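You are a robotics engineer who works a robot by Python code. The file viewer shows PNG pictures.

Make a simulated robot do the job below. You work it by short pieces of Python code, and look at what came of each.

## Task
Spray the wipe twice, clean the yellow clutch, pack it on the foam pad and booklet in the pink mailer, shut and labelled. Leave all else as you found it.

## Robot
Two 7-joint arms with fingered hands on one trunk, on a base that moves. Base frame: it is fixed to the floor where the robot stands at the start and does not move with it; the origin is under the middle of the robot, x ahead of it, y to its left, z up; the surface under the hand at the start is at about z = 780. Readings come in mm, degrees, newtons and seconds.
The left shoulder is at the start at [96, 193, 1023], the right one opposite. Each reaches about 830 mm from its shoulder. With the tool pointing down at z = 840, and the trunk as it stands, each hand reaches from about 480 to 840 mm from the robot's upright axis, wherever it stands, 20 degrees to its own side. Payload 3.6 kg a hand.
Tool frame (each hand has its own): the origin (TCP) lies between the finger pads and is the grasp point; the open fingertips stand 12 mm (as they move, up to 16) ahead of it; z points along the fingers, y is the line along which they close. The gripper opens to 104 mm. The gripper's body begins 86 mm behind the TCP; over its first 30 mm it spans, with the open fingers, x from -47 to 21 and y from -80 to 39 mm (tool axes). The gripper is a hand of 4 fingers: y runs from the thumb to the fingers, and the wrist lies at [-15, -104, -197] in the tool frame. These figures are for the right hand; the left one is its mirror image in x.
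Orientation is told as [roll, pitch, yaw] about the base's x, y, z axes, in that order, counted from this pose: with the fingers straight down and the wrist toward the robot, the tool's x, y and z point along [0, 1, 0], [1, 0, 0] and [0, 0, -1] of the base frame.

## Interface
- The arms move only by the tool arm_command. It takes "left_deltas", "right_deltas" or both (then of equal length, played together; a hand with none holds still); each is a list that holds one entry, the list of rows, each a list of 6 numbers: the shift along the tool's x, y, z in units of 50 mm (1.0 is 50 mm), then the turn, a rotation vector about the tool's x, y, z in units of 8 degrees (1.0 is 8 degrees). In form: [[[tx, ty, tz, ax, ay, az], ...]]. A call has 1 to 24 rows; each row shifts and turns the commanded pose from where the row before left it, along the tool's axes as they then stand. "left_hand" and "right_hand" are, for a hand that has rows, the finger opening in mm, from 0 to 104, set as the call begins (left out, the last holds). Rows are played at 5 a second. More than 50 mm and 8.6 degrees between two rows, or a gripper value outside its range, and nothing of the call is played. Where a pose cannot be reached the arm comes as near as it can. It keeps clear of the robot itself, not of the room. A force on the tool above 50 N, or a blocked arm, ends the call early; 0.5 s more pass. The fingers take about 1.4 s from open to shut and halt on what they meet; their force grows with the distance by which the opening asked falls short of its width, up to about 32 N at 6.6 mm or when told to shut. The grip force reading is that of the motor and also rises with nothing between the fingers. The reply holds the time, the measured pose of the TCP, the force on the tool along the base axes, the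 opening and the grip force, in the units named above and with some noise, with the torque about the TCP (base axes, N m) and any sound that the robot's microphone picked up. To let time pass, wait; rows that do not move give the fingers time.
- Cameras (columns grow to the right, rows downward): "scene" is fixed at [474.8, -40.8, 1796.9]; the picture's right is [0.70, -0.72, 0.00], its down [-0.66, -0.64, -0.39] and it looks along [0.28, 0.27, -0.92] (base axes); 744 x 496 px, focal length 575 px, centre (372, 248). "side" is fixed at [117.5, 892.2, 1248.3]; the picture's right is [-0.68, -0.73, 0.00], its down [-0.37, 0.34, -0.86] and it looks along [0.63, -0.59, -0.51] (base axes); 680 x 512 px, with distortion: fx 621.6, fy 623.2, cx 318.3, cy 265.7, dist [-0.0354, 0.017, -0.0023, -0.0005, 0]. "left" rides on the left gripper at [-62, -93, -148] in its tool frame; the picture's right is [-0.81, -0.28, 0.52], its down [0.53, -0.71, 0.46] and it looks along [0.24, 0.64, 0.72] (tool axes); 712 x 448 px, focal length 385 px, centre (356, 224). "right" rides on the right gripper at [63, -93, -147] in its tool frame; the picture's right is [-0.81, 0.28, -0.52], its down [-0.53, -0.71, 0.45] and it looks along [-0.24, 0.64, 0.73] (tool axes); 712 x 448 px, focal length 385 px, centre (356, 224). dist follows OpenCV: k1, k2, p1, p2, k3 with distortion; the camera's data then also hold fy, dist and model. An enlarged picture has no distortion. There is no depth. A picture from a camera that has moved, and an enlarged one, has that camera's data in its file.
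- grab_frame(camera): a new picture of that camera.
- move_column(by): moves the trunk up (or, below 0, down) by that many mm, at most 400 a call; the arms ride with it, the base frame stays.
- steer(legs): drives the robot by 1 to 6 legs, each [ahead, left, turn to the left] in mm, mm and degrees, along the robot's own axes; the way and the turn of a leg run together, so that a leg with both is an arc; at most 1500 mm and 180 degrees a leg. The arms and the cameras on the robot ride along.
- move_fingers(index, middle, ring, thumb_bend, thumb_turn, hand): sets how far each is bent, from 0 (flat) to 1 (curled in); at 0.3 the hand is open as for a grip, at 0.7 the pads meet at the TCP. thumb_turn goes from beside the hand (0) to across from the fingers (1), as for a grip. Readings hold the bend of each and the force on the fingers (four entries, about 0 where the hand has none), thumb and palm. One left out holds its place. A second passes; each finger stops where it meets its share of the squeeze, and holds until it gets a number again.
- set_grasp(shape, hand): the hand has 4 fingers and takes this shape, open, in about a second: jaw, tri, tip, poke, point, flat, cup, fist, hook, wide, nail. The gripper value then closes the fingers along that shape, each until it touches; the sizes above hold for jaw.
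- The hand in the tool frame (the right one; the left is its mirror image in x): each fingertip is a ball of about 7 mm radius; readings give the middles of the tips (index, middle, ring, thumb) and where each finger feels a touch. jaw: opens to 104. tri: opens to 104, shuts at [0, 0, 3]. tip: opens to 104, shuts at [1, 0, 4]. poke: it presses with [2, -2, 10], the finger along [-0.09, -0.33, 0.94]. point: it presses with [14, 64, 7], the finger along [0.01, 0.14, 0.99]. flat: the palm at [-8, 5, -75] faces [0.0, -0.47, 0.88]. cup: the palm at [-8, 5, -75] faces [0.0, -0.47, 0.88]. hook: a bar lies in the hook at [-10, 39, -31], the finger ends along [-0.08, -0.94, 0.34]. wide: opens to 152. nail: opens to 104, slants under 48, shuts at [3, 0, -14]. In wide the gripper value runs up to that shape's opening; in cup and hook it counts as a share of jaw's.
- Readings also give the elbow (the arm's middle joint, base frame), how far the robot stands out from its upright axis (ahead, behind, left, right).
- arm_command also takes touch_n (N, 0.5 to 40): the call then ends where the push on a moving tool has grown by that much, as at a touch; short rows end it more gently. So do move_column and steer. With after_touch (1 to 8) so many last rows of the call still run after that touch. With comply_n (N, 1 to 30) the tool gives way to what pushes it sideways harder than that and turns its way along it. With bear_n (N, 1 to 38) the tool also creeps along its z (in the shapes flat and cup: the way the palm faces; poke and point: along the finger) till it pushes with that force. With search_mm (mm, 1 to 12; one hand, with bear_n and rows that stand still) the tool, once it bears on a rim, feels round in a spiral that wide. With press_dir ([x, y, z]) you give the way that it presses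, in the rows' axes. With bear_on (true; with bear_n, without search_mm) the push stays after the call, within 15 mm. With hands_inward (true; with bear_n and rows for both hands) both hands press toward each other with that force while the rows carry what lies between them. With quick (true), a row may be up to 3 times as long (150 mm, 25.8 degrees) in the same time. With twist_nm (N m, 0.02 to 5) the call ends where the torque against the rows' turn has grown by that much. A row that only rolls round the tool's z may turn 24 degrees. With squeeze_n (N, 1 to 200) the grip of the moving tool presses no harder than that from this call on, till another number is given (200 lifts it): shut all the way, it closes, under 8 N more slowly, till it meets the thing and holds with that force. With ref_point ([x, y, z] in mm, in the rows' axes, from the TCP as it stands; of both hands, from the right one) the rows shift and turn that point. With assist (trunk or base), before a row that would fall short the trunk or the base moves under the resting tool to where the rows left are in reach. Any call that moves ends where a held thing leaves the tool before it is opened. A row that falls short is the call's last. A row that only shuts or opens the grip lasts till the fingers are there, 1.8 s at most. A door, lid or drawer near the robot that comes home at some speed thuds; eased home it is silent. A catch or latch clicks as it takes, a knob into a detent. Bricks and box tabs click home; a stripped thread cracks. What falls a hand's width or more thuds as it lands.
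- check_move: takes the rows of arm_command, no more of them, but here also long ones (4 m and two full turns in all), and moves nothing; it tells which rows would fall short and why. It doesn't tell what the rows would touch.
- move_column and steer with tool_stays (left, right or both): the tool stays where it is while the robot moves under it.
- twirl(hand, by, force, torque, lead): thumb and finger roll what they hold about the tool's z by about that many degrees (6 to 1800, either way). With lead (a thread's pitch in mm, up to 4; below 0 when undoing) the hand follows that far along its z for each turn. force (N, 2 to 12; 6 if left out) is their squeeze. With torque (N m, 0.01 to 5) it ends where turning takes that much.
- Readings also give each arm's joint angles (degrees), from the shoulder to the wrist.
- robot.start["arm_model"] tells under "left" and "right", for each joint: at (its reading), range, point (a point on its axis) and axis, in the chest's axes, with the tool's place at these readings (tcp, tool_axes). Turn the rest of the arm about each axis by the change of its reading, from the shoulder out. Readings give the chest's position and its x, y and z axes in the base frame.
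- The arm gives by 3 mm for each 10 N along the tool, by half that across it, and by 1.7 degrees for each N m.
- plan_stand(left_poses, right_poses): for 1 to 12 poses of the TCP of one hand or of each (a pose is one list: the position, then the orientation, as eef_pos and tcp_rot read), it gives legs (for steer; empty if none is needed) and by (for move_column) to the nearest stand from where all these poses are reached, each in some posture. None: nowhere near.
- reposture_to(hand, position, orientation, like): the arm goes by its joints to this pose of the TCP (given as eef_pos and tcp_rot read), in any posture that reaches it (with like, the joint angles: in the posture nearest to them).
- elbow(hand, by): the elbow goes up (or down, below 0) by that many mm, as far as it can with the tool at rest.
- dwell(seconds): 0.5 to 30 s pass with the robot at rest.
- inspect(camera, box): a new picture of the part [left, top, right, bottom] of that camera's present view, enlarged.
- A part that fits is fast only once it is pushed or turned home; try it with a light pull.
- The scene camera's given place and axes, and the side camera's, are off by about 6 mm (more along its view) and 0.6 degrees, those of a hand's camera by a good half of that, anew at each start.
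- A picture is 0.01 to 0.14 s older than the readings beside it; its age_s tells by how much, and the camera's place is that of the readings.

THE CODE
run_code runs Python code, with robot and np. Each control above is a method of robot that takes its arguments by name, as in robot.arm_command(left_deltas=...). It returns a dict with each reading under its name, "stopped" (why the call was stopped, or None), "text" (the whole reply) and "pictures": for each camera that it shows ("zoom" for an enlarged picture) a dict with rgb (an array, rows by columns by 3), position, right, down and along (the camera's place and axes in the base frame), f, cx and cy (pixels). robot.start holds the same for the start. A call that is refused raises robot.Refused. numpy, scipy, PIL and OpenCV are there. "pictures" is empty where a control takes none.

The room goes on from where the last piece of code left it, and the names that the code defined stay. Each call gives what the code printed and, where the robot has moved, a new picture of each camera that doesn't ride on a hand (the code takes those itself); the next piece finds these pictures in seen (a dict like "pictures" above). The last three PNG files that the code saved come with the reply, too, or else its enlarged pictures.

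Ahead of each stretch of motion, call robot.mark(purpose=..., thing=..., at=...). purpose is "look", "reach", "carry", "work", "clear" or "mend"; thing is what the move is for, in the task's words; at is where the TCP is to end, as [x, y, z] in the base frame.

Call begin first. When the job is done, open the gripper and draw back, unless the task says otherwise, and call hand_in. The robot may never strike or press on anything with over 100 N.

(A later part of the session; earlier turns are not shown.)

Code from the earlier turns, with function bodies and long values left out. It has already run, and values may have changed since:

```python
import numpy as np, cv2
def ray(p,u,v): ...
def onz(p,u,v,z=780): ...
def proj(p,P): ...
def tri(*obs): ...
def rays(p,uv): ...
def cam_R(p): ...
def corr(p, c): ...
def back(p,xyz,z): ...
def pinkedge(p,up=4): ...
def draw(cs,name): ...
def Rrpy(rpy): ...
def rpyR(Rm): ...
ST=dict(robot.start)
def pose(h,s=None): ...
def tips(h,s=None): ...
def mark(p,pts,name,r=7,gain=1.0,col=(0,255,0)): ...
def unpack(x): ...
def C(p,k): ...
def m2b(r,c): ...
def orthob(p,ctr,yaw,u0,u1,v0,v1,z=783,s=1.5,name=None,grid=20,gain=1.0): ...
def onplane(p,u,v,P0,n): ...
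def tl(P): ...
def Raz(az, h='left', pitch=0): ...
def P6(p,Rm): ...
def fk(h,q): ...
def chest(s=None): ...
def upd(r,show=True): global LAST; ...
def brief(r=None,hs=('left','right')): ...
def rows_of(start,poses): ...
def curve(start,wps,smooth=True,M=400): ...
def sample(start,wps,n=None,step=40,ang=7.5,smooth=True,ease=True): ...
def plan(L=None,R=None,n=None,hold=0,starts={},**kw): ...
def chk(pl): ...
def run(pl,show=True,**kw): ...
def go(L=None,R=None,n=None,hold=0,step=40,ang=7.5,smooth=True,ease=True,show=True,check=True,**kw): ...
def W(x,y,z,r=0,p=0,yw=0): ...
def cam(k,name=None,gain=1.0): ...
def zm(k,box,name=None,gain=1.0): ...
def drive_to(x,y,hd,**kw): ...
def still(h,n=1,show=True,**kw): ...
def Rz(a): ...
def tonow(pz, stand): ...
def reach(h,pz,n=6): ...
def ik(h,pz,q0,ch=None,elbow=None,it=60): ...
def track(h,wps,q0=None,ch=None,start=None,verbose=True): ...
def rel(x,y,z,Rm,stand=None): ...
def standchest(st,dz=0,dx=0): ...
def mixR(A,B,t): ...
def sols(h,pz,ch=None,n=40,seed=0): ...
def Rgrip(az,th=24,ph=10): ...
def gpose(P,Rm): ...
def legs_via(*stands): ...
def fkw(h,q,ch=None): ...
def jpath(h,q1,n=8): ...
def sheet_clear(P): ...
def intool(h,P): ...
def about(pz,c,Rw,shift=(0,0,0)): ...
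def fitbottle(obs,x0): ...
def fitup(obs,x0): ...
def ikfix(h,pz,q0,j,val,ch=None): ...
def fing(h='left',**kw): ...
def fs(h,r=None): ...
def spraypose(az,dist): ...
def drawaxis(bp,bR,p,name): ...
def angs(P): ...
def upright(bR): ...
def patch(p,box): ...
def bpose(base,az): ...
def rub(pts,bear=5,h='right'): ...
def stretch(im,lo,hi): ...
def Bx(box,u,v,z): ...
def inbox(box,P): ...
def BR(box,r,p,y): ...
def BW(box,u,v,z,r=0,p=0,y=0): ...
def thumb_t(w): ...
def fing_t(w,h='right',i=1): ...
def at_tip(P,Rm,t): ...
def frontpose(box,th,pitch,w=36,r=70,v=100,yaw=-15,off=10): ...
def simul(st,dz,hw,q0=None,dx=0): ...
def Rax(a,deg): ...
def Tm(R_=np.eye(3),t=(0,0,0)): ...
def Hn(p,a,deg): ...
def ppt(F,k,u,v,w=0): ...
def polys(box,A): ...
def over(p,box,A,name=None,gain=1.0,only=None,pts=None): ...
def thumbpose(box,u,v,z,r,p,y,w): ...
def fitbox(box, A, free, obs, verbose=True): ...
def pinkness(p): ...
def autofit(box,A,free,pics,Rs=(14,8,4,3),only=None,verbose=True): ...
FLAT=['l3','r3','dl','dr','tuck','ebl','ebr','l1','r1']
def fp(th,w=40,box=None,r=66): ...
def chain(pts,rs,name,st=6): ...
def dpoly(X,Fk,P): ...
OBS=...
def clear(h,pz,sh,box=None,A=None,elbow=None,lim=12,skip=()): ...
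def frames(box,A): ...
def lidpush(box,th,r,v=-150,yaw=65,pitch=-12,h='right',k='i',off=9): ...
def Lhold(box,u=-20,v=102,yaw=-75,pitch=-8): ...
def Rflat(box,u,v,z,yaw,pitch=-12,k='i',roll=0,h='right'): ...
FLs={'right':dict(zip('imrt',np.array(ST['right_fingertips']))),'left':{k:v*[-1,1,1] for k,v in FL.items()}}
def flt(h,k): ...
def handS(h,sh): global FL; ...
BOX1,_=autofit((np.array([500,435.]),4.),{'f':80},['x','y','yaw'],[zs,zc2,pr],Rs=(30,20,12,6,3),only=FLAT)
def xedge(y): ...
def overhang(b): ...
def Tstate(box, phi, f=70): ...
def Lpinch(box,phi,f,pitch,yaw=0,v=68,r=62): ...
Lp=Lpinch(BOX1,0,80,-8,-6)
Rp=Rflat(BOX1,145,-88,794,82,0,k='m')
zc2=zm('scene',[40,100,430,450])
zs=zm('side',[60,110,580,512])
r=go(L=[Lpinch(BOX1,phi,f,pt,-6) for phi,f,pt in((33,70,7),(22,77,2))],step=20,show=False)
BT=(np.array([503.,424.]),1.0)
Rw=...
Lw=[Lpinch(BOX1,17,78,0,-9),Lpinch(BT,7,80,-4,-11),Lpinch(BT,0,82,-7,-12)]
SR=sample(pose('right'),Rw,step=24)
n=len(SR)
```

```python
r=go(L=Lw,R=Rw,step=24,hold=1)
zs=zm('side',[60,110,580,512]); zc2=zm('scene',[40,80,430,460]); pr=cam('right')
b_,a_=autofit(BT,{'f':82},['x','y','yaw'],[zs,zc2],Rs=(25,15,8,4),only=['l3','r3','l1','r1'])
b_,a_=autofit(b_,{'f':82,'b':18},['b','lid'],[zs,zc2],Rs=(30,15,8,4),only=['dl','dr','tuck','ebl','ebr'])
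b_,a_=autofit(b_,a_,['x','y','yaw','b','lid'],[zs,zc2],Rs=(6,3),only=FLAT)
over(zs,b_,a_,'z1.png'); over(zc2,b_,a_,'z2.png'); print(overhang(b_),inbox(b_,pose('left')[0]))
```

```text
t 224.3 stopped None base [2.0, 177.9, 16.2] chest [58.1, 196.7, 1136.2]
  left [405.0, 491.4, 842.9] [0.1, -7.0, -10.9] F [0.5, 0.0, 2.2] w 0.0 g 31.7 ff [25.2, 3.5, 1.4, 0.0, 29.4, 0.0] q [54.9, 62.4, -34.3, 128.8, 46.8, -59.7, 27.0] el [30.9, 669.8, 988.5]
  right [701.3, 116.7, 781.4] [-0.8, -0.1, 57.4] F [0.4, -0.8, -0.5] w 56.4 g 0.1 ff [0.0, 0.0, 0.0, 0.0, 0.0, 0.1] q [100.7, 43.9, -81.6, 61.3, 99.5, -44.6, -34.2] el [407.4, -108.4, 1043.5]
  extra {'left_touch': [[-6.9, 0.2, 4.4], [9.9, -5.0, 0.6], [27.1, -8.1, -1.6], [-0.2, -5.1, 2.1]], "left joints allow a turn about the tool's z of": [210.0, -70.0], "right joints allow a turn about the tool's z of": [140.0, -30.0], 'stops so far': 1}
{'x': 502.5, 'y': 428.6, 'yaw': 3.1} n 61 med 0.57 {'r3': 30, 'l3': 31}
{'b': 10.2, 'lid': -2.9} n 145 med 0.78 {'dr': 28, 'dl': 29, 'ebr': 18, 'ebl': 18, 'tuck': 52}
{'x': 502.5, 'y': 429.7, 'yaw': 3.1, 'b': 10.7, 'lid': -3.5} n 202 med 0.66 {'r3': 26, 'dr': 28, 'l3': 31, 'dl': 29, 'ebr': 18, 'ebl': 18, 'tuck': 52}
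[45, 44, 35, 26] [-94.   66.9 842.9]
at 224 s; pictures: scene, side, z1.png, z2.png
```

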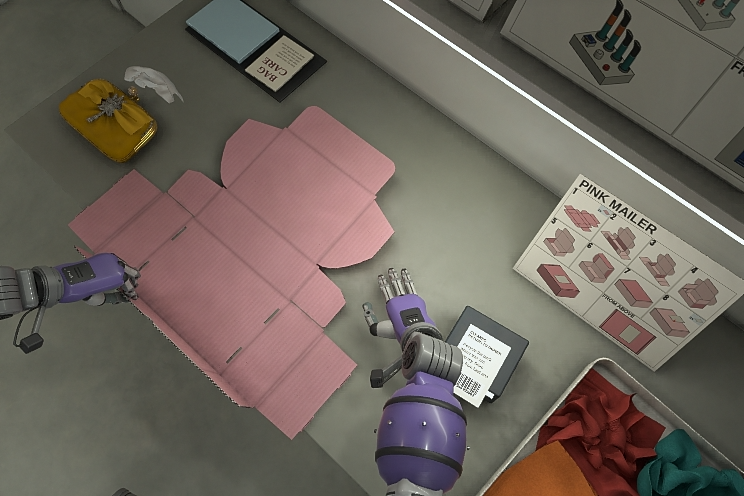

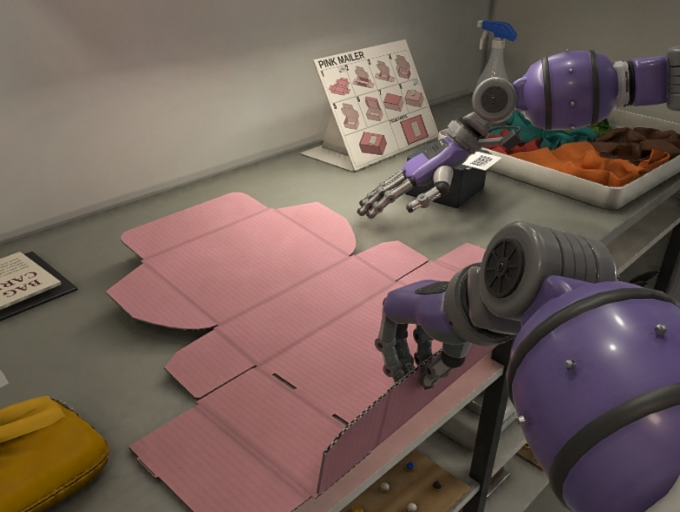

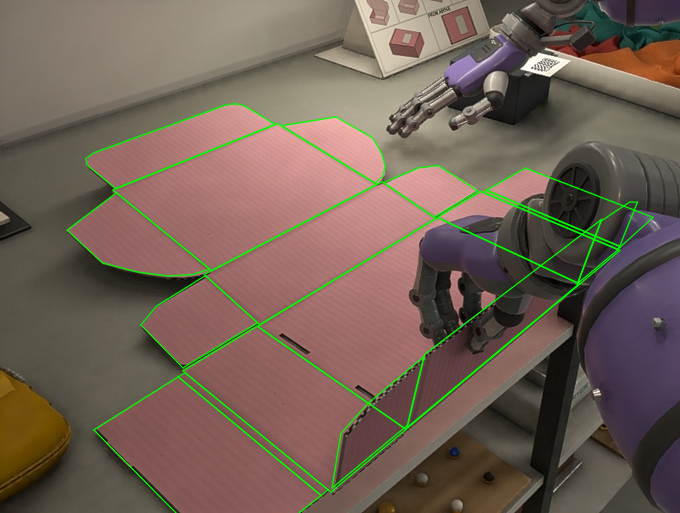

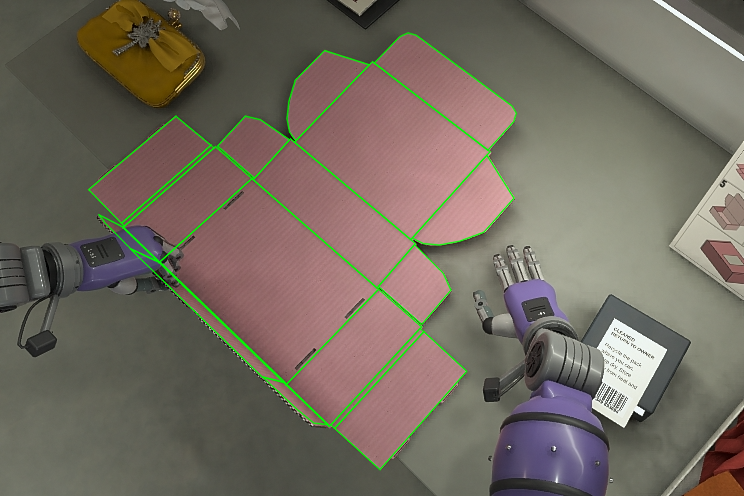

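```python
BOX1=b_; A1=a_
Lh=Lhold(BOX1,u=-2,v=98,yaw=-74,pitch=-4)
robot.mark(purpose='reach',thing='pink mailer base',at=[float(x) for x in Lh[0]])
p0,R0=pose('left')
r=go(L=[(p0+[0,0,10],R0),(p0+[12,22,60],Rrpy([0,-8,-28]))],step=13,left_hand=50,show=False); print(r['stopped'])
r=upd(robot.set_grasp(shape='flat',hand='left'),False); fs('left')
zs=zm('side',[60,110,580,512]); zc2=zm('scene',[40,80,430,460])
b_,a_=autofit(BOX1,{**A1,'f':78},['x','y','yaw','pitch','dz'],[zs,zc2],Rs=(20,12,6,3),only=FLAT)
over(zs,b_,a_,'z1.png'); print(overhang(b_))
```

```text
None
t 227.1 tips [[-12.1, 95.4, -23.5], [11.3, 99.5, -12.7], [31.9, 92.3, -18.0], [-44.6, 54.1, -46.7]] bend [0.01, 0.05, 0.06, 0.33, 0.14] ff [0.0, 0.1, 0.0, 0.0, 0.1, 0.1] touch None F None {}
{'x': 500.5, 'y': 427.5, 'yaw': 1.9, 'pitch': -8.2, 'dz': 14.1} n 188 med 0.53 {'r3': 18, 'dr': 26, 'l3': 35, 'dl': 28, 'ebr': 13, 'ebl': 17, 'tuck': 51}
[41, 43, 40, 34]
at 227 s; pictures: scene, side, z1.png
```

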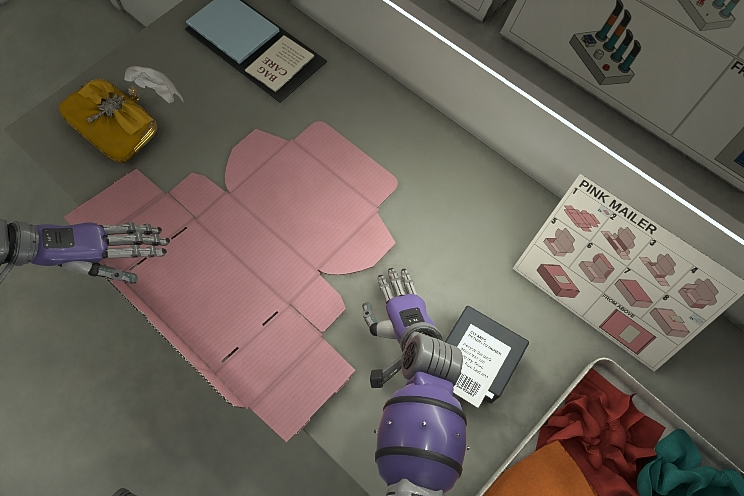

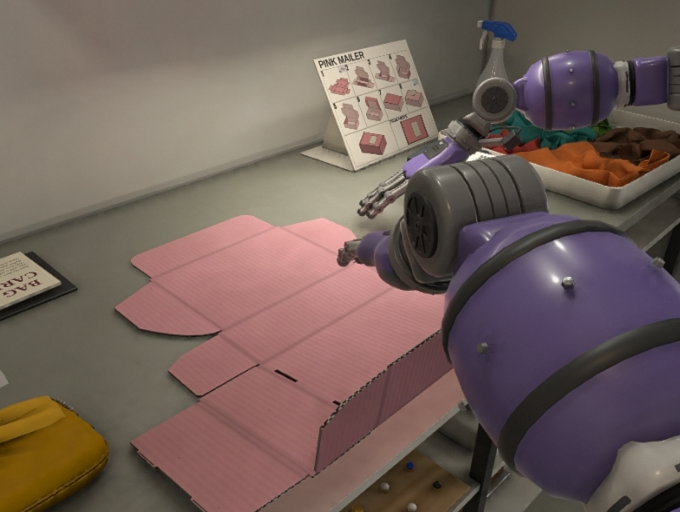

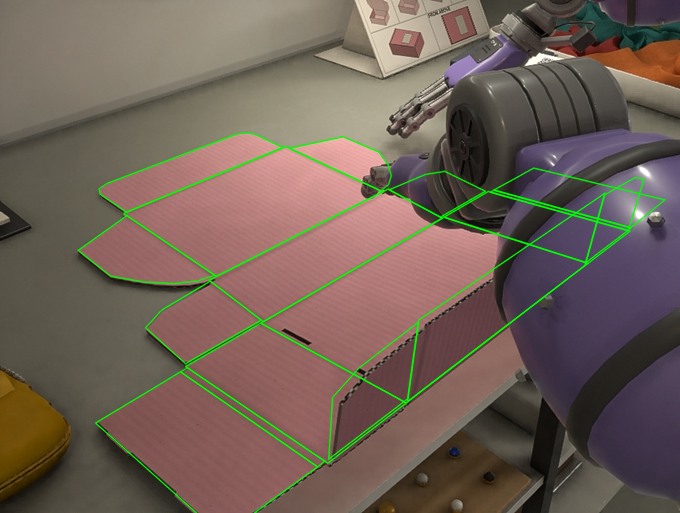

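```python
BOX1=(b_[0]+[-1,0],b_[1]); AR=a_
FLs['left']=dict(zip('imrt',np.array([[-12.2,95,-23.5],[11.2,103.4,-15.1],[32.2,93,-18.5],[-44.4,54.1,-47]])))
def Lflat(box,u,v,z,yaw,pitch=-4,k='m',roll=0): return Rflat(box,u,v,z,yaw,pitch,k,roll,'left')
Lw=[Lflat(BOX1,0,88,860,-60,-4),Lflat(BOX1,0,98,812,-73,-2),Lflat(BOX1,0,98,780,-74,-2)]
for s in sample(pose('left'),Lw,step=26): print(np.round(inbox(BOX1,s[0]+s[1]@flt('left','m'))),clear('left',s,'flat',b_,{**AR,'f':74},lim=8,skip=('base','table','l1')))
r=go(L=Lw,step=26,show=False); print(r['stopped'],r['left_wrist_force'])
r=still('left',4,bear_n=22,bear_on=True)
print(inbox(BOX1,tips('left')))
zs=zm('side',[60,110,580,512]); zc2=zm('scene',[40,80,430,460])
b_,a_=autofit(BOX1,{**A1,'f':76},['x','y','yaw','b','lid'],[zs,zc2],Rs=(12,6,3),only=FLAT)
over(zc2,b_,a_,'z1.png'); print(overhang(b_))
```

```text
[ 12.  55. 925.] []
[  9.  65. 911.] []
[  6.  74. 895.] []
[  3.  82. 877.] []
[ -0.  89. 857.] []
[  1.  96. 837.] []
[  0.  98. 814.] []
[  0.  98. 790.] []
[ -0.  98. 780.] []
None [0.1, 2.5, 4.2]
t 230.8 stopped None base [2.0, 177.9, 16.2] chest [60.0, 197.2, 1135.3]
  left [453.3, 622.4, 753.3] [0.5, -4.4, -72.6] F [-0.2, -3.0, 12.9] w 0.0 g 0.0 ff [3.2, 7.6, 2.9, 0.0, 0.0, 0.0] q [81.0, 40.1, -39.1, 48.5, 95.2, -87.7, -95.0] el [170.6, 624.2, 982.0]
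  right [700.7, 115.5, 782.3] [-0.9, -0.2, 57.4] F [0.3, 0.6, 0.2] w 56.6 g 0.1 ff [0.1, 0.1, 0.0, 0.0, 0.1, 0.1] q [100.7, 43.9, -81.6, 61.3, 99.5, -44.6, -34.3] el [406.0, -106.8, 1043.8]
  extra {'left_mean force': [-0.1, -0.44, 9.74], 'left_still pressing with': 22, 'left_touch': [[-11.8, 98.8, -22.4], [11.4, 109.3, -20.6], [33.0, 99.3, -22.7], None], 'right_mean force': [0.02, 0.06, 0.11], "left joints allow a turn about the tool's z of": [20.0, -180.0], 'stops so far': 1}
[[-26.5 100.5 787.7]
 [ -0.4  94.6 788.2]
 [ 17.5 111.5 787.7]
 [-64.9 133.9 805. ]]
{'x': 499.2, 'y': 426.8, 'yaw': 1.9, 'b': 10.5, 'lid': -3.7} n 205 med 0.58 {'r3': 43, 'dr': 28, 'l3': 23, 'r1': 1, 'dl': 29, 'ebr': 18, 'ebl': 12, 'tuck': 51}
[42, 44, 41, 35]
at 231 s; pictures: scene, side, z1.png
```

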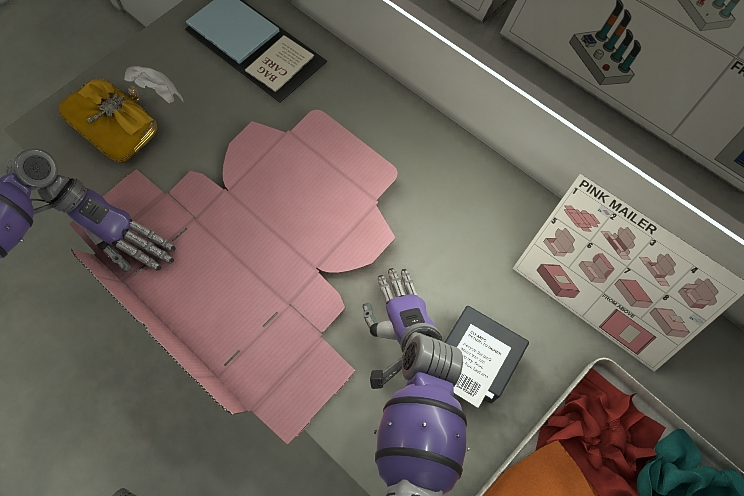

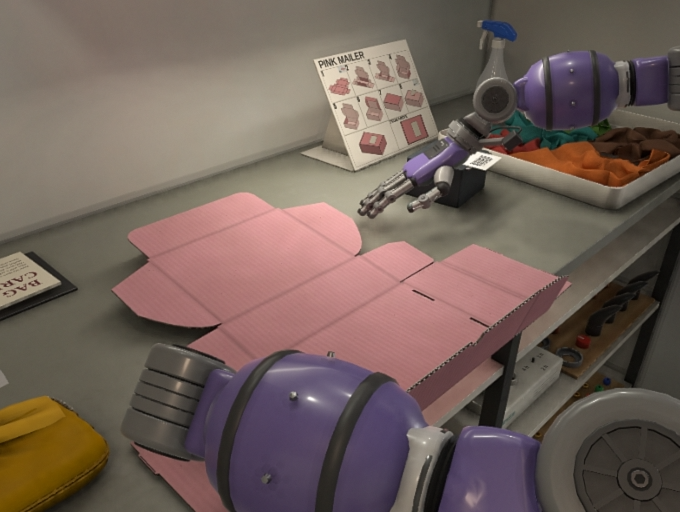

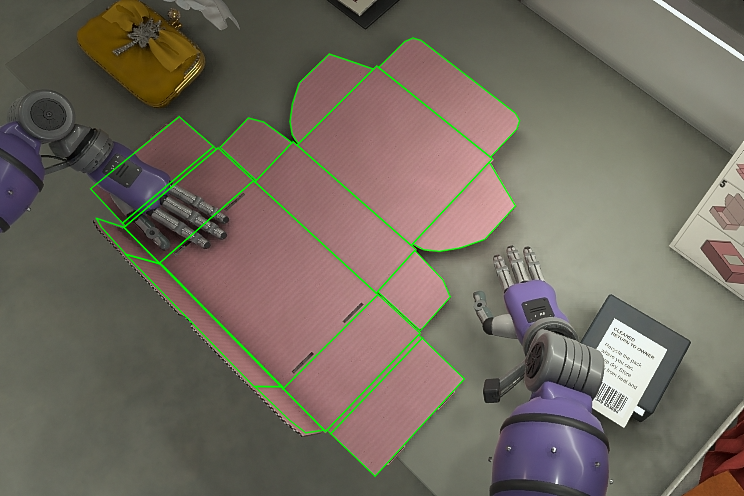

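```python
BOX1=b_; A1={**a_,'f':73}
def lidp(phi,r,v,yaw,roll=0,pitch=-3,box=None):
    box=box or BOX1; a=np.radians(phi); P=Bx(box,89+r*np.cos(a),v,781.5+r*np.sin(a))
    return at_tip(P,Rz(box[1])@Rax([0,-1,0],roll)@Rrpy([0,pitch,yaw]),flt('right','i'))
ARC=[(25,165,-146,60,0),(50,160,-143,67,0),(75,150,-140,70,0),(98,135,-138,72,5),(118,122,-136,72,14),(133,114,-135,72,22)]
pre=[Rflat(BOX1,243,-212,796,55,-3),Rflat(BOX1,249,-182,795.5,55,-3),Rflat(BOX1,254,-152,797,55,-3)]
q=np.array(ST['right_joint angles'])
for pz in pre:
    q,e,a,pts=ik('right',pz,q); print(np.round(q),round(e,1),clear('right',pz,'flat',BOX1,A1,pts[3],lim=15))
for w in ARC:
    pz=lidp(*w); q,e,a,pts=ik('right',pz,q); print(w[0],np.round(q),round(e,1),np.round(pts[3]),clear('right',pz,'flat',BOX1,{**A1,'b':w[0]+4,'lid':2,'dr':15},pts[3],lim=12))
print(clear('left',pose('left'),'flat',BOX1,{**A1,'b':140,'lid':5},lim=20))
chk(plan(R=pre+[lidp(*w) for w in ARC[:4]],step=26))
```

```text
[ 98.  41. -80.  57. 102. -42. -37.] 0.0 ['table:i 8', 'table:m 4', 'table:r 7', 'disp:wrist 14', 'dr:i 11']
[ 99.  36. -81.  54. 100. -41. -35.] 0.0 ['table:i 8', 'table:m 3', 'table:r 6', 'dr:i -6', 'dr:m -1', 'dr:r 11']
[100.  31. -82.  50.  99. -41. -34.] 0.0 ['table:i 10', 'table:m 5', 'table:r 8', 'dr:i -8', 'dr:m -8', 'dr:r -8']
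25 [105.  35. -81.  57. 100. -47. -34.] 0.0 [ 425.  -60. 1054.] ['dr:i -9', 'dr:m -4', 'dr:r 11']
50 [109.  42. -81.  70. 101. -53. -32.] 0.0 [ 419.  -94. 1078.] ['dr:i -9', 'dr:m 4']
75 [111.  50. -82.  89.  98. -52. -22.] 0.0 [ 402. -134. 1090.] ['dr:i -1', 'dr:palm 6']
98 [110.  57. -85. 106.  86. -46. -12.] 0.0 [ 381. -167. 1089.] ['dr:i 6', 'dr:t 3']
118 [105.  61. -89. 119.  61. -39.   5.] 0.0 [ 364. -186. 1077.] ['lid:i 10', 'dr:i 4', 'dr:t -4']
133 [ 97.  62. -88. 125.  36. -38.  17.] 0.0 [ 352. -193. 1055.] ['lid:i 8', 'dr:i 3', 'dr:t -8']
['table:i -4', 'table:m -8', 'table:r -8', 'base:i -7', 'base:m -8', 'base:r -8', 'base:t 14', 'f:t 18', 'efl:t 17', 'dl:m 17', 'dl:r 17', 'dl:palm 9', 'l1:i 9', 'l1:m 6', 'l1:r -1', 'l1:t 13']
14 rows: every row is in reach
right fingertips at the last pose, as now bent (base frame): [[576.0, 293.0, 913.0], [600.0, 297.0, 912.0], [618.0, 283.0, 917.0], [522.0, 250.0, 934.0]]
at 231 s; pictures: scene, side
```

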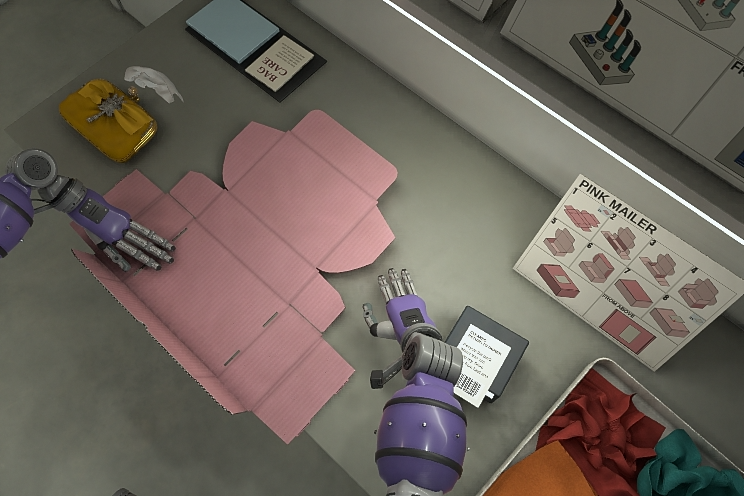

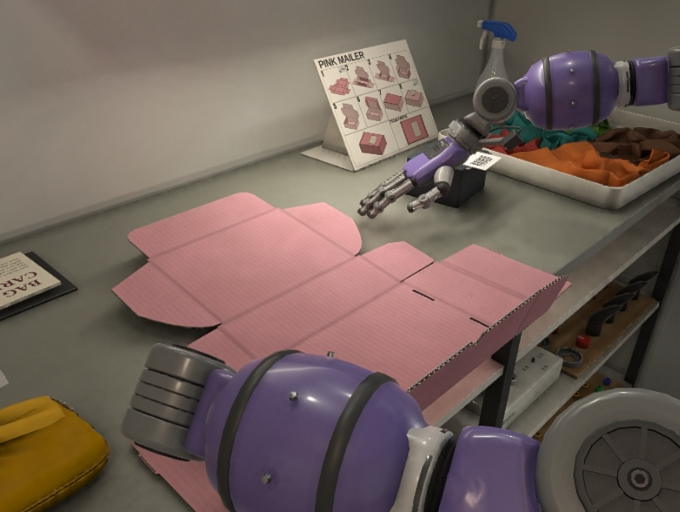

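```python
robot.mark(purpose='work',thing='pink mailer back wall',at=[float(x) for x in lidp(*ARC[-1])[0]])
pre=[Rflat(BOX1,246,-211,795.5,55,-4),Rflat(BOX1,251,-182,794.5,55,-5),Rflat(BOX1,254,-153,798,55,-5)]
r=go(R=pre,step=16)
print(inbox(BOX1,tips('right')))
zs=zm('side',[240,130,500,330],'z1.png'); pr=cam('right','r.png')
```

```text
t 232.7 stopped None base [2.0, 177.9, 16.2] chest [58.1, 196.2, 1136.2]
  left [454.9, 624.1, 754.5] [1.2, -6.2, -72.1] F [2.0, -3.0, 23.2] w 96.0 g 0.2 ff [4.3, 14.8, 4.1, 0.0, 0.0, 0.0] q [80.9, 39.8, -38.1, 46.7, 96.5, -87.9, -96.8] el [170.6, 624.2, 982.0]
  right [717.0, 198.9, 765.0] [-0.1, -5.1, 56.6] F [1.2, -1.5, -0.8] w 56.7 g 1.2 ff [1.6, 0.0, 0.0, 0.0, 0.1, 0.0] q [98.5, 31.6, -78.8, 50.6, 98.7, -39.7, -34.7] el [416.7, -46.5, 1025.7]
  extra {'left_still pressing with': 22, 'left_touch': [[-12.0, 95.0, -17.7], [11.0, 106.4, -17.3], [33.4, 95.3, -16.3], None], 'right_touch': [[12.3, 87.8, -43.1], None, None, None], "right joints allow a turn about the tool's z of": [0.0, -20.0], 'stops so far': 1}
[[ 254.2 -153.4  795.8]
 [ 279.2 -157.   793.8]
 [ 291.5 -175.   798.4]
 [ 191.  -176.1  821.4]]
at 233 s; pictures: scene, side, z1.png, r.png
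```

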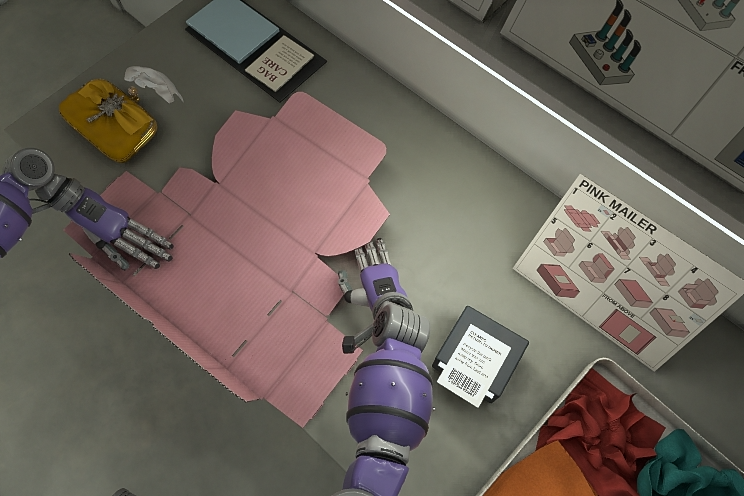

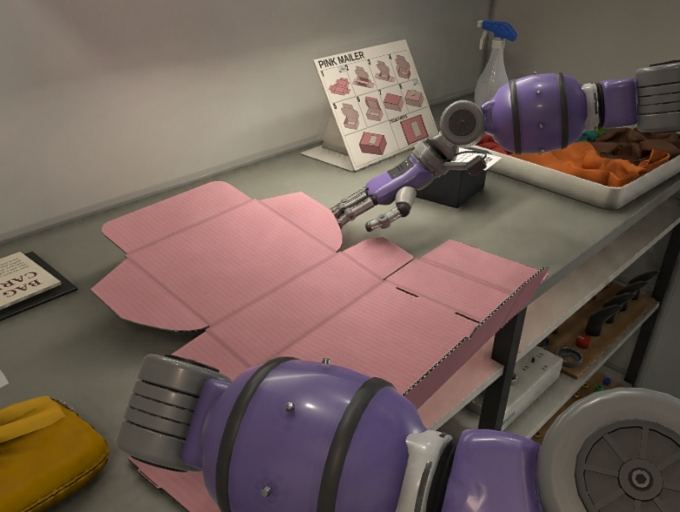

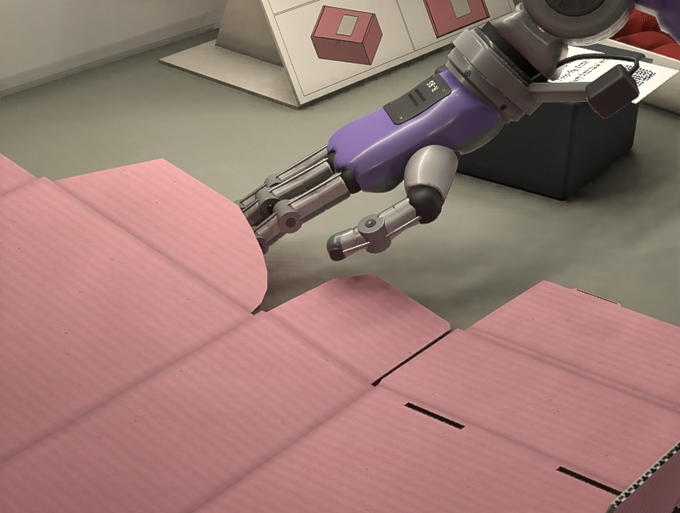

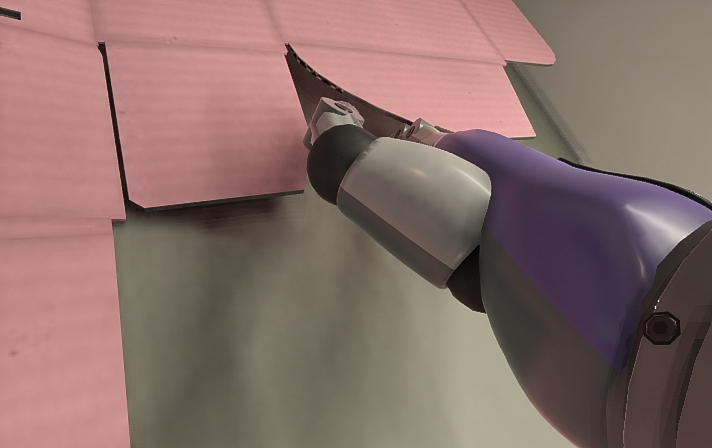

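```python
zs=zm('side',[60,110,580,512]); zc2=zm('scene',[40,60,430,460])
b_,a_=autofit((BOX1[0]+[7,0],6.),A1,['x','y','yaw'],[zs,zc2],Rs=(20,12,6,3),only=['l3','r3','l1','r1'])
b_,a_=autofit(b_,{**A1,'b':13},['b','lid','dr'],[zs,zc2,pr],Rs=(20,12,6,3),only=['dl','dr','tuck','ebl','ebr'])
b_,a_=autofit(b_,a_,['x','y','yaw','b','lid','dr','roll'],[zs,zc2,pr],Rs=(6,3),only=FLAT)
over(zs,b_,a_,'z1.png'); over(zc2,b_,a_,'z2.png'); print(overhang(b_),inbox(b_,tips('right')),inbox(b_,tips('left')))
```

```text
{'x': 508.9, 'y': 432.3, 'yaw': 6.7} n 63 med 0.63 {'r1': 3, 'r3': 41, 'l3': 19}
{'b': 16.7, 'lid': -5.0, 'dr': 1.4} n 156 med 0.91 {'dr': 33, 'dl': 23, 'ebr': 29, 'ebl': 13, 'tuck': 58}
{'x': 509.2, 'y': 432.9, 'yaw': 6.8, 'b': 16.5, 'lid': -4.9, 'dr': 2.2, 'roll': 0.1} n 222 med 0.7 {'r3': 40, 'dr': 32, 'l3': 21, 'r1': 1, 'dl': 28, 'ebr': 29, 'ebl': 13, 'tuck': 58}
[57, 45, 19, -1] [[ 229.6 -179.4  795.8]
 [ 254.1 -185.   793.8]
 [ 264.8 -204.1  798.4]
 [ 164.7 -196.6  821.4]] [[-25.6 103.9 788. ]
 [ -0.5  96.2 787.5]
 [ 18.3 111.4 786.9]
 [-62.  137.5 807.3]]
at 233 s; pictures: z1.png, z2.png
```

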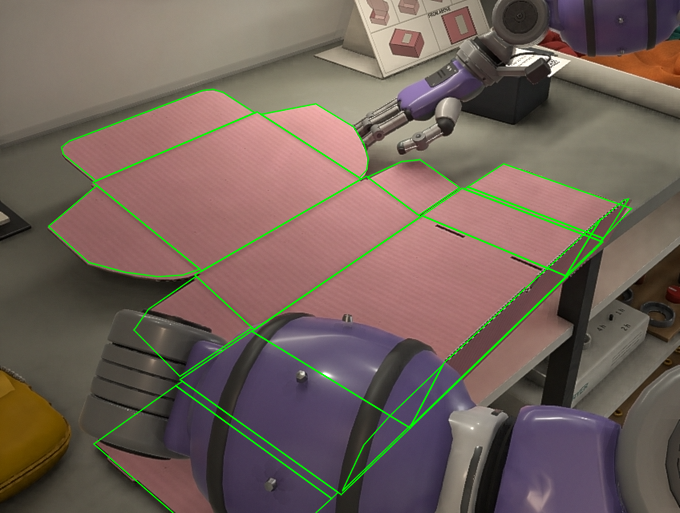

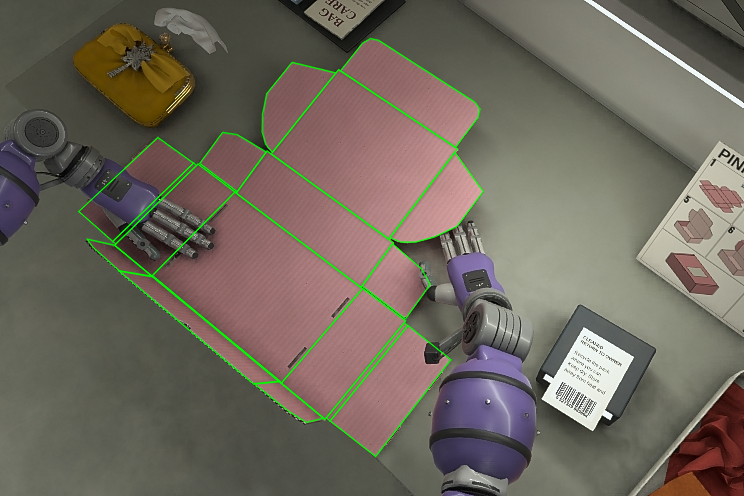

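```python
BOX1=b_; A1={**a_,'f':73,'roll':0}
d1=zm('scene',[415,290,550,420],'z1.png',1.3); d2=zm('side',[390,130,520,220],'z2.png',1.5)
```

```text
at 233 s; pictures: z1.png, z2.png
```

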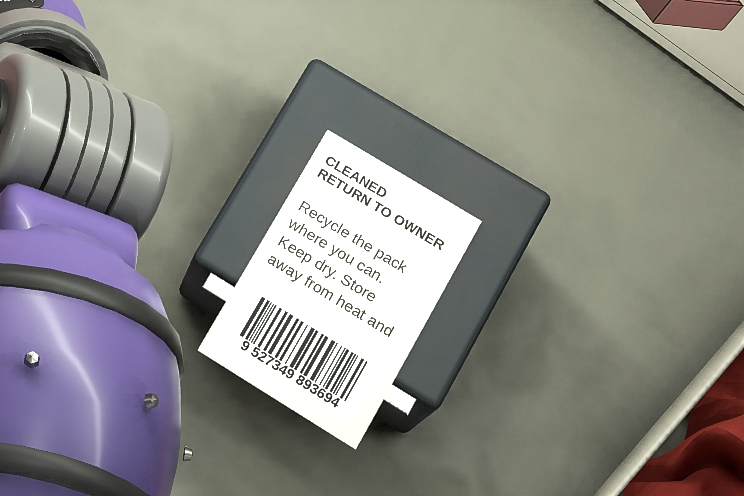

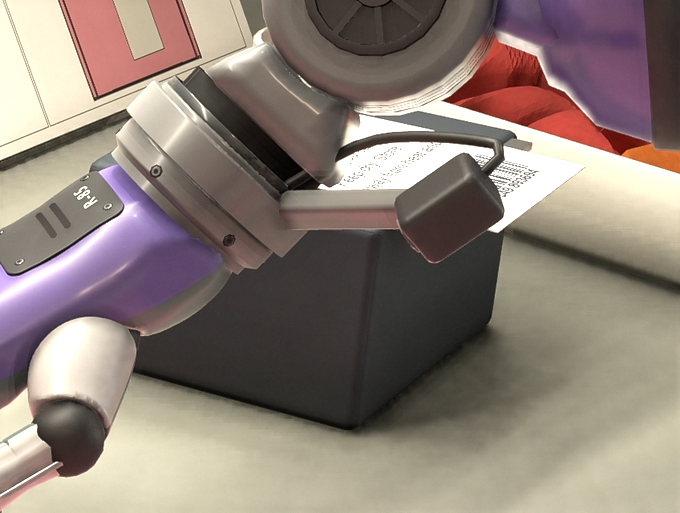

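```python
print(tri((d1,356,449),(d2,585,167)),tri((d1,198,351),(d2,497,233)))
LAB=[onz(d1,*uv,z=856) for uv in((198,351),(356,449),(482,222),(328,130))]; print(np.round(LAB,1))
print(np.round([onz(d1,*uv,z=850) for uv in((193,260),(438,406),(552,198),(315,57))]))
print(onz(d2,355,431),onz(d2,490,322))
OBS['disp']=((672,-100,780),(815,30,852)); OBS['label']=((645,-75,850),(700,10,860))
def Rf2(u,v,z,yaw,pitch): return Rflat(BOX1,u,v,z,yaw,pitch)
P=[Rf2(240,-177,812,50,-13),Rf2(250,-168,836,50,-24),Rf2(245,-150,864,52,-31),Rf2(205,-143,902,58,-27)]
q=np.array(ST['right_joint angles'])
for pz,b in zip(P,(19,25,33,51)):
    q,e,a,pts=ik('right',pz,q); print(np.round(q),round(e,1),np.round(pts[3]),np.round(pts[5]),clear('right',pz,'flat',BOX1,{**A1,'b':b,'lid':-3,'dr':3},pts[3],lim=30))
```

```text
(array([678.7, -68.7, 853.1]), [0.2, 0.2]) (array([663.3,   5.7, 853. ]), [0.1, 0.1])
[[662.6   5.6 856. ]
 [678.2 -68.5 856. ]
 [789.7 -46.  856. ]
 [774.6  28.5 856. ]]
[[692.  33. 850.]
 [717. -82. 850.]
 [821. -61. 850.]
 [798.  55. 850.]]
[690.8  32.  780. ] [714.5 -81.8 780. ]
[ 94.  31. -72.  48. 105. -35. -46.] 0.0 [ 411.  -47. 1007.] [663.  75. 934.] ['table:i 24', 'table:m 22', 'table:r 23', 'ebr:t 15', 'dr:i 1', 'dr:m 7', 'dr:r 21']
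[ 89.  28. -61.  44. 115. -32. -64.] 0.0 [402. -37. 984.] [662.  69. 911.] ['disp:wrist 25', 'label:fore 29', 'ebr:t 18', 'dr:i -5', 'dr:m 3', 'dr:r 18', 'dr:t 16']
[ 86.  27. -54.  45. 120. -33. -73.] 0.0 [398. -30. 974.] [659.  76. 908.] ['disp:wrist 27', 'lid:i 23', 'ebr:t 24', 'dr:i -9', 'dr:m -4', 'dr:r 11', 'dr:t 7', 'dr:palm 29']
[ 90.  36. -63.  62. 114. -34. -57.] 0.0 [ 400.  -78. 1001.] [645.  71. 964.] ['lid:i 16', 'lid:m 29', 'dr:i -8', 'dr:m -7', 'dr:r 10', 'dr:t 25', 'dr:palm 28']
at 233 s; pictures: none, as the robot has not moved
```

```python
r=go(R=P[:3],step=14,ang=5)
zs=zm('side',[60,60,580,512]); zc2=zm('scene',[40,60,430,460]); pr=cam('right')
b_,a_=autofit(BOX1,A1,['x','y','yaw'],[zs,zc2],Rs=(20,12,6,3),only=['l3','r3','l1','r1'])
b_,a_=autofit(b_,{**A1,'b':33,'lid':0},['b','lid','dr'],[zs,zc2,pr],Rs=(20,12,6,3),only=['dl','dr','tuck','ebl','ebr'])
over(zs,b_,a_,'z1.png'); over(pr,b_,a_,'r.png'); print(overhang(b_),inbox(b_,tips('right')))
```

```text
t 234.6 stopped None base [2.0, 177.9, 16.2] chest [58.3, 196.5, 1136.2]
  left [454.6, 626.8, 753.5] [1.3, -6.5, -71.7] F [1.5, 0.0, 22.2] w 96.0 g 0.0 ff [2.4, 18.3, 1.7, 0.0, 0.0, 0.0] q [80.8, 39.9, -37.9, 46.5, 96.6, -87.6, -96.7] el [170.6, 624.2, 982.0]
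  right [744.9, 246.3, 790.1] [0.2, -31.1, 58.7] F [2.2, -2.3, -1.0] w 57.3 g 1.2 ff [2.8, 0.0, 0.1, 0.0, 0.0, 0.0] q [85.3, 26.3, -52.0, 44.7, 118.5, -33.3, -73.2] el [395.5, -30.2, 969.9]
  extra {'left_still pressing with': 22, 'left_touch': [[-12.2, 95.3, -19.2], [10.9, 106.8, -17.2], [31.6, 96.0, -17.5], None], 'right_touch': [[14.7, 78.6, -50.4], None, None, None], "right joints allow a turn about the tool's z of": [10.0, -10.0], 'stops so far': 1}
{'x': 516.1, 'y': 435.8, 'yaw': 10.2} n 58 med 0.57 {'r1': 3, 'r3': 36, 'l3': 19}
{'b': 30.2, 'lid': 1.3, 'dr': 19.1} n 173 med 0.89 {'dr': 39, 'dl': 28, 'ebr': 28, 'ebl': 13, 'tuck': 65}
[67, 45, 4, -26] [[ 229.6 -169.1  859.7]
 [ 253.5 -174.2  861.4]
 [ 263.1 -194.4  862.1]
 [ 160.3 -187.9  857.3]]
at 235 s; pictures: scene, side, z1.png, r.png
```

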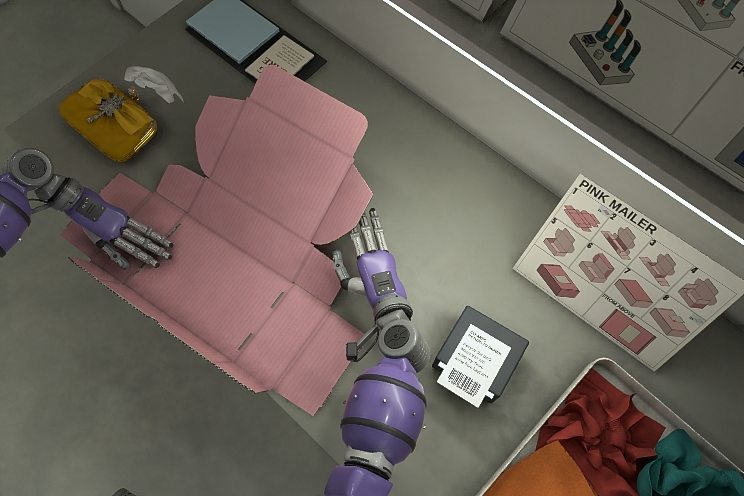

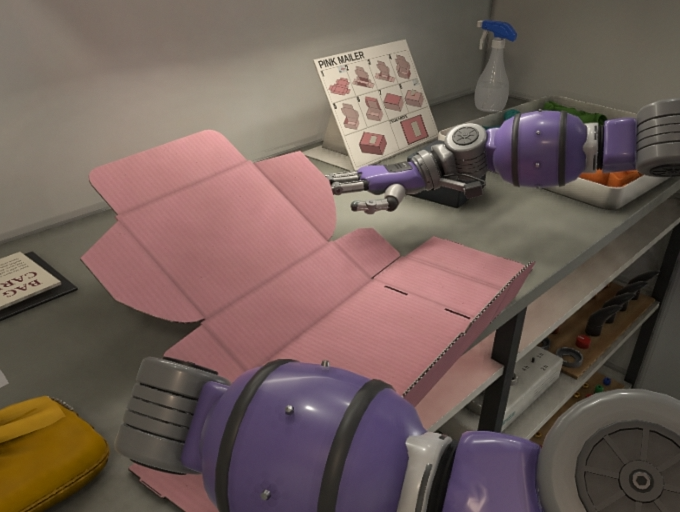

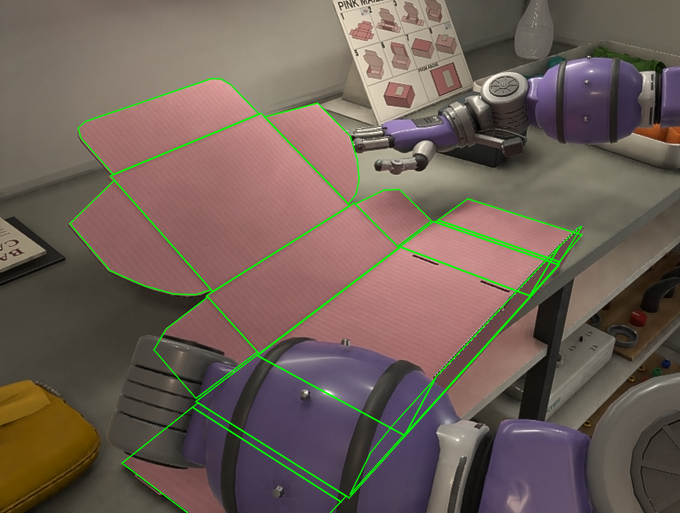

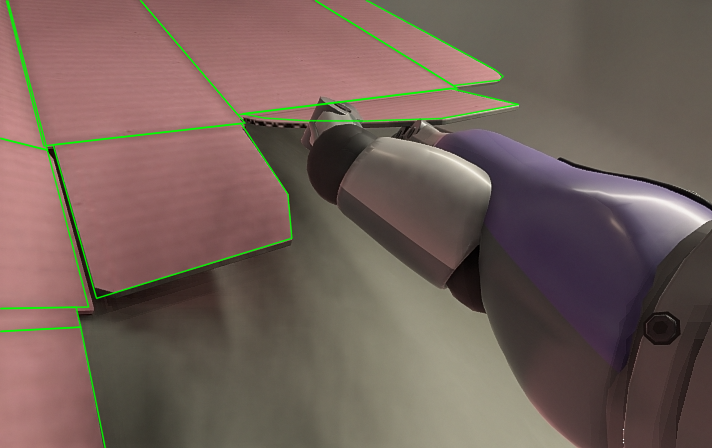

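```python
BOX1=b_; A1={**a_,'f':73}
P=[lidp(42,163,-163,56,0,-28),lidp(58,162,-158,63,0,-24),lidp(76,158,-152,70,0,-18)]
q=np.array(ST['right_joint angles'])
for pz,b in zip(P,(45,61,79)):
    q,e,a,pts=ik('right',pz,q); print(np.round(q),round(e,1),np.round(pts[3]),np.round(pts[5]),clear('right',pz,'flat',BOX1,{**A1,'b':b-3,'lid':6,'dr':18},pts[3],lim=20))
r=go(R=P,step=20,ang=6,hold=2)
zs=zm('side',[60,0,580,512]); zc2=zm('scene',[40,40,430,460]); pr=cam('right')
b_,a_=autofit(BOX1,{**A1,'b':74},['x','y','yaw'],[zs,zc2],Rs=(20,12,6,3),only=['l3','r3','l1','r1'])
b_,a_=autofit(b_,{**A1,'b':74,'lid':6},['b','lid','dr'],[zs,zc2,pr],Rs=(20,12,6,3),only=['dl','dr','tuck','ebl','ebr'])
over(zs,b_,a_,'z1.png'); over(pr,b_,a_,'r.png'); print(overhang(b_),inbox(b_,tips('right')))
```

```text
[ 90.  29. -55.  46. 117. -42. -70.] 0.0 [407. -39. 994.] [673.  66. 948.] ['dr:i 4', 'dr:m 19']
[ 94.  34. -59.  55. 115. -49. -63.] 0.0 [ 409.  -65. 1014.] [669.  61. 994.] ['dr:i 2']
[ 98.  40. -64.  66. 112. -55. -56.] 0.0 [ 408.  -90. 1035.] [ 653.   64. 1036.] ['dr:i 5', 'dr:t 16']
t 236.7 stopped None base [2.0, 177.9, 16.2] chest [57.1, 195.7, 1137.8]
  left [454.8, 625.7, 753.6] [1.3, -6.9, -71.7] F [3.1, -0.4, 24.2] w 96.0 g 0.1 ff [2.1, 21.6, 0.0, 0.0, 0.0, 0.0] q [81.0, 39.5, -37.9, 45.3, 96.6, -87.8, -97.5] el [171.8, 621.8, 982.1]
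  right [665.6, 223.6, 884.1] [0.0, -17.9, 79.5] F [4.1, -2.7, -0.3] w 58.3 g 1.8 ff [3.7, 0.0, 0.0, 0.0, 0.0, 0.1] q [97.9, 40.2, -64.2, 66.5, 112.1, -54.0, -55.2] el [408.8, -93.8, 1037.4]
  extra {'left_mean force': [3.23, 0.19, 23.52], 'left_still pressing with': 22, 'left_touch': [[-12.6, 96.0, -19.0], [10.2, 106.4, -17.6], None, None], 'right_mean force': [2.37, -2.84, 0.79], 'right_touch': [[10.9, 102.6, -21.4], None, None, None], "right joints allow a turn about the tool's z of": [30.0, -40.0], 'stops so far': 1}
{'x': 514.7, 'y': 435.5, 'yaw': 9.7} n 66 med 0.7 {'r1': 5, 'r3': 42, 'l3': 19}
{'b': 60.9, 'lid': 16.8, 'dr': 37.6} n 63 med 0.93 {'dr': 8, 'dl': 6, 'ebr': 20, 'ebl': 19, 'tuck': 10}
[66, 46, 6, -22] [[ 135.4 -153.7  935.9]
 [ 156.3 -149.4  935.2]
 [ 172.6 -164.4  937.9]
 [  74.7 -195.   947.4]]
at 237 s; pictures: scene, side, z1.png, r.png
```

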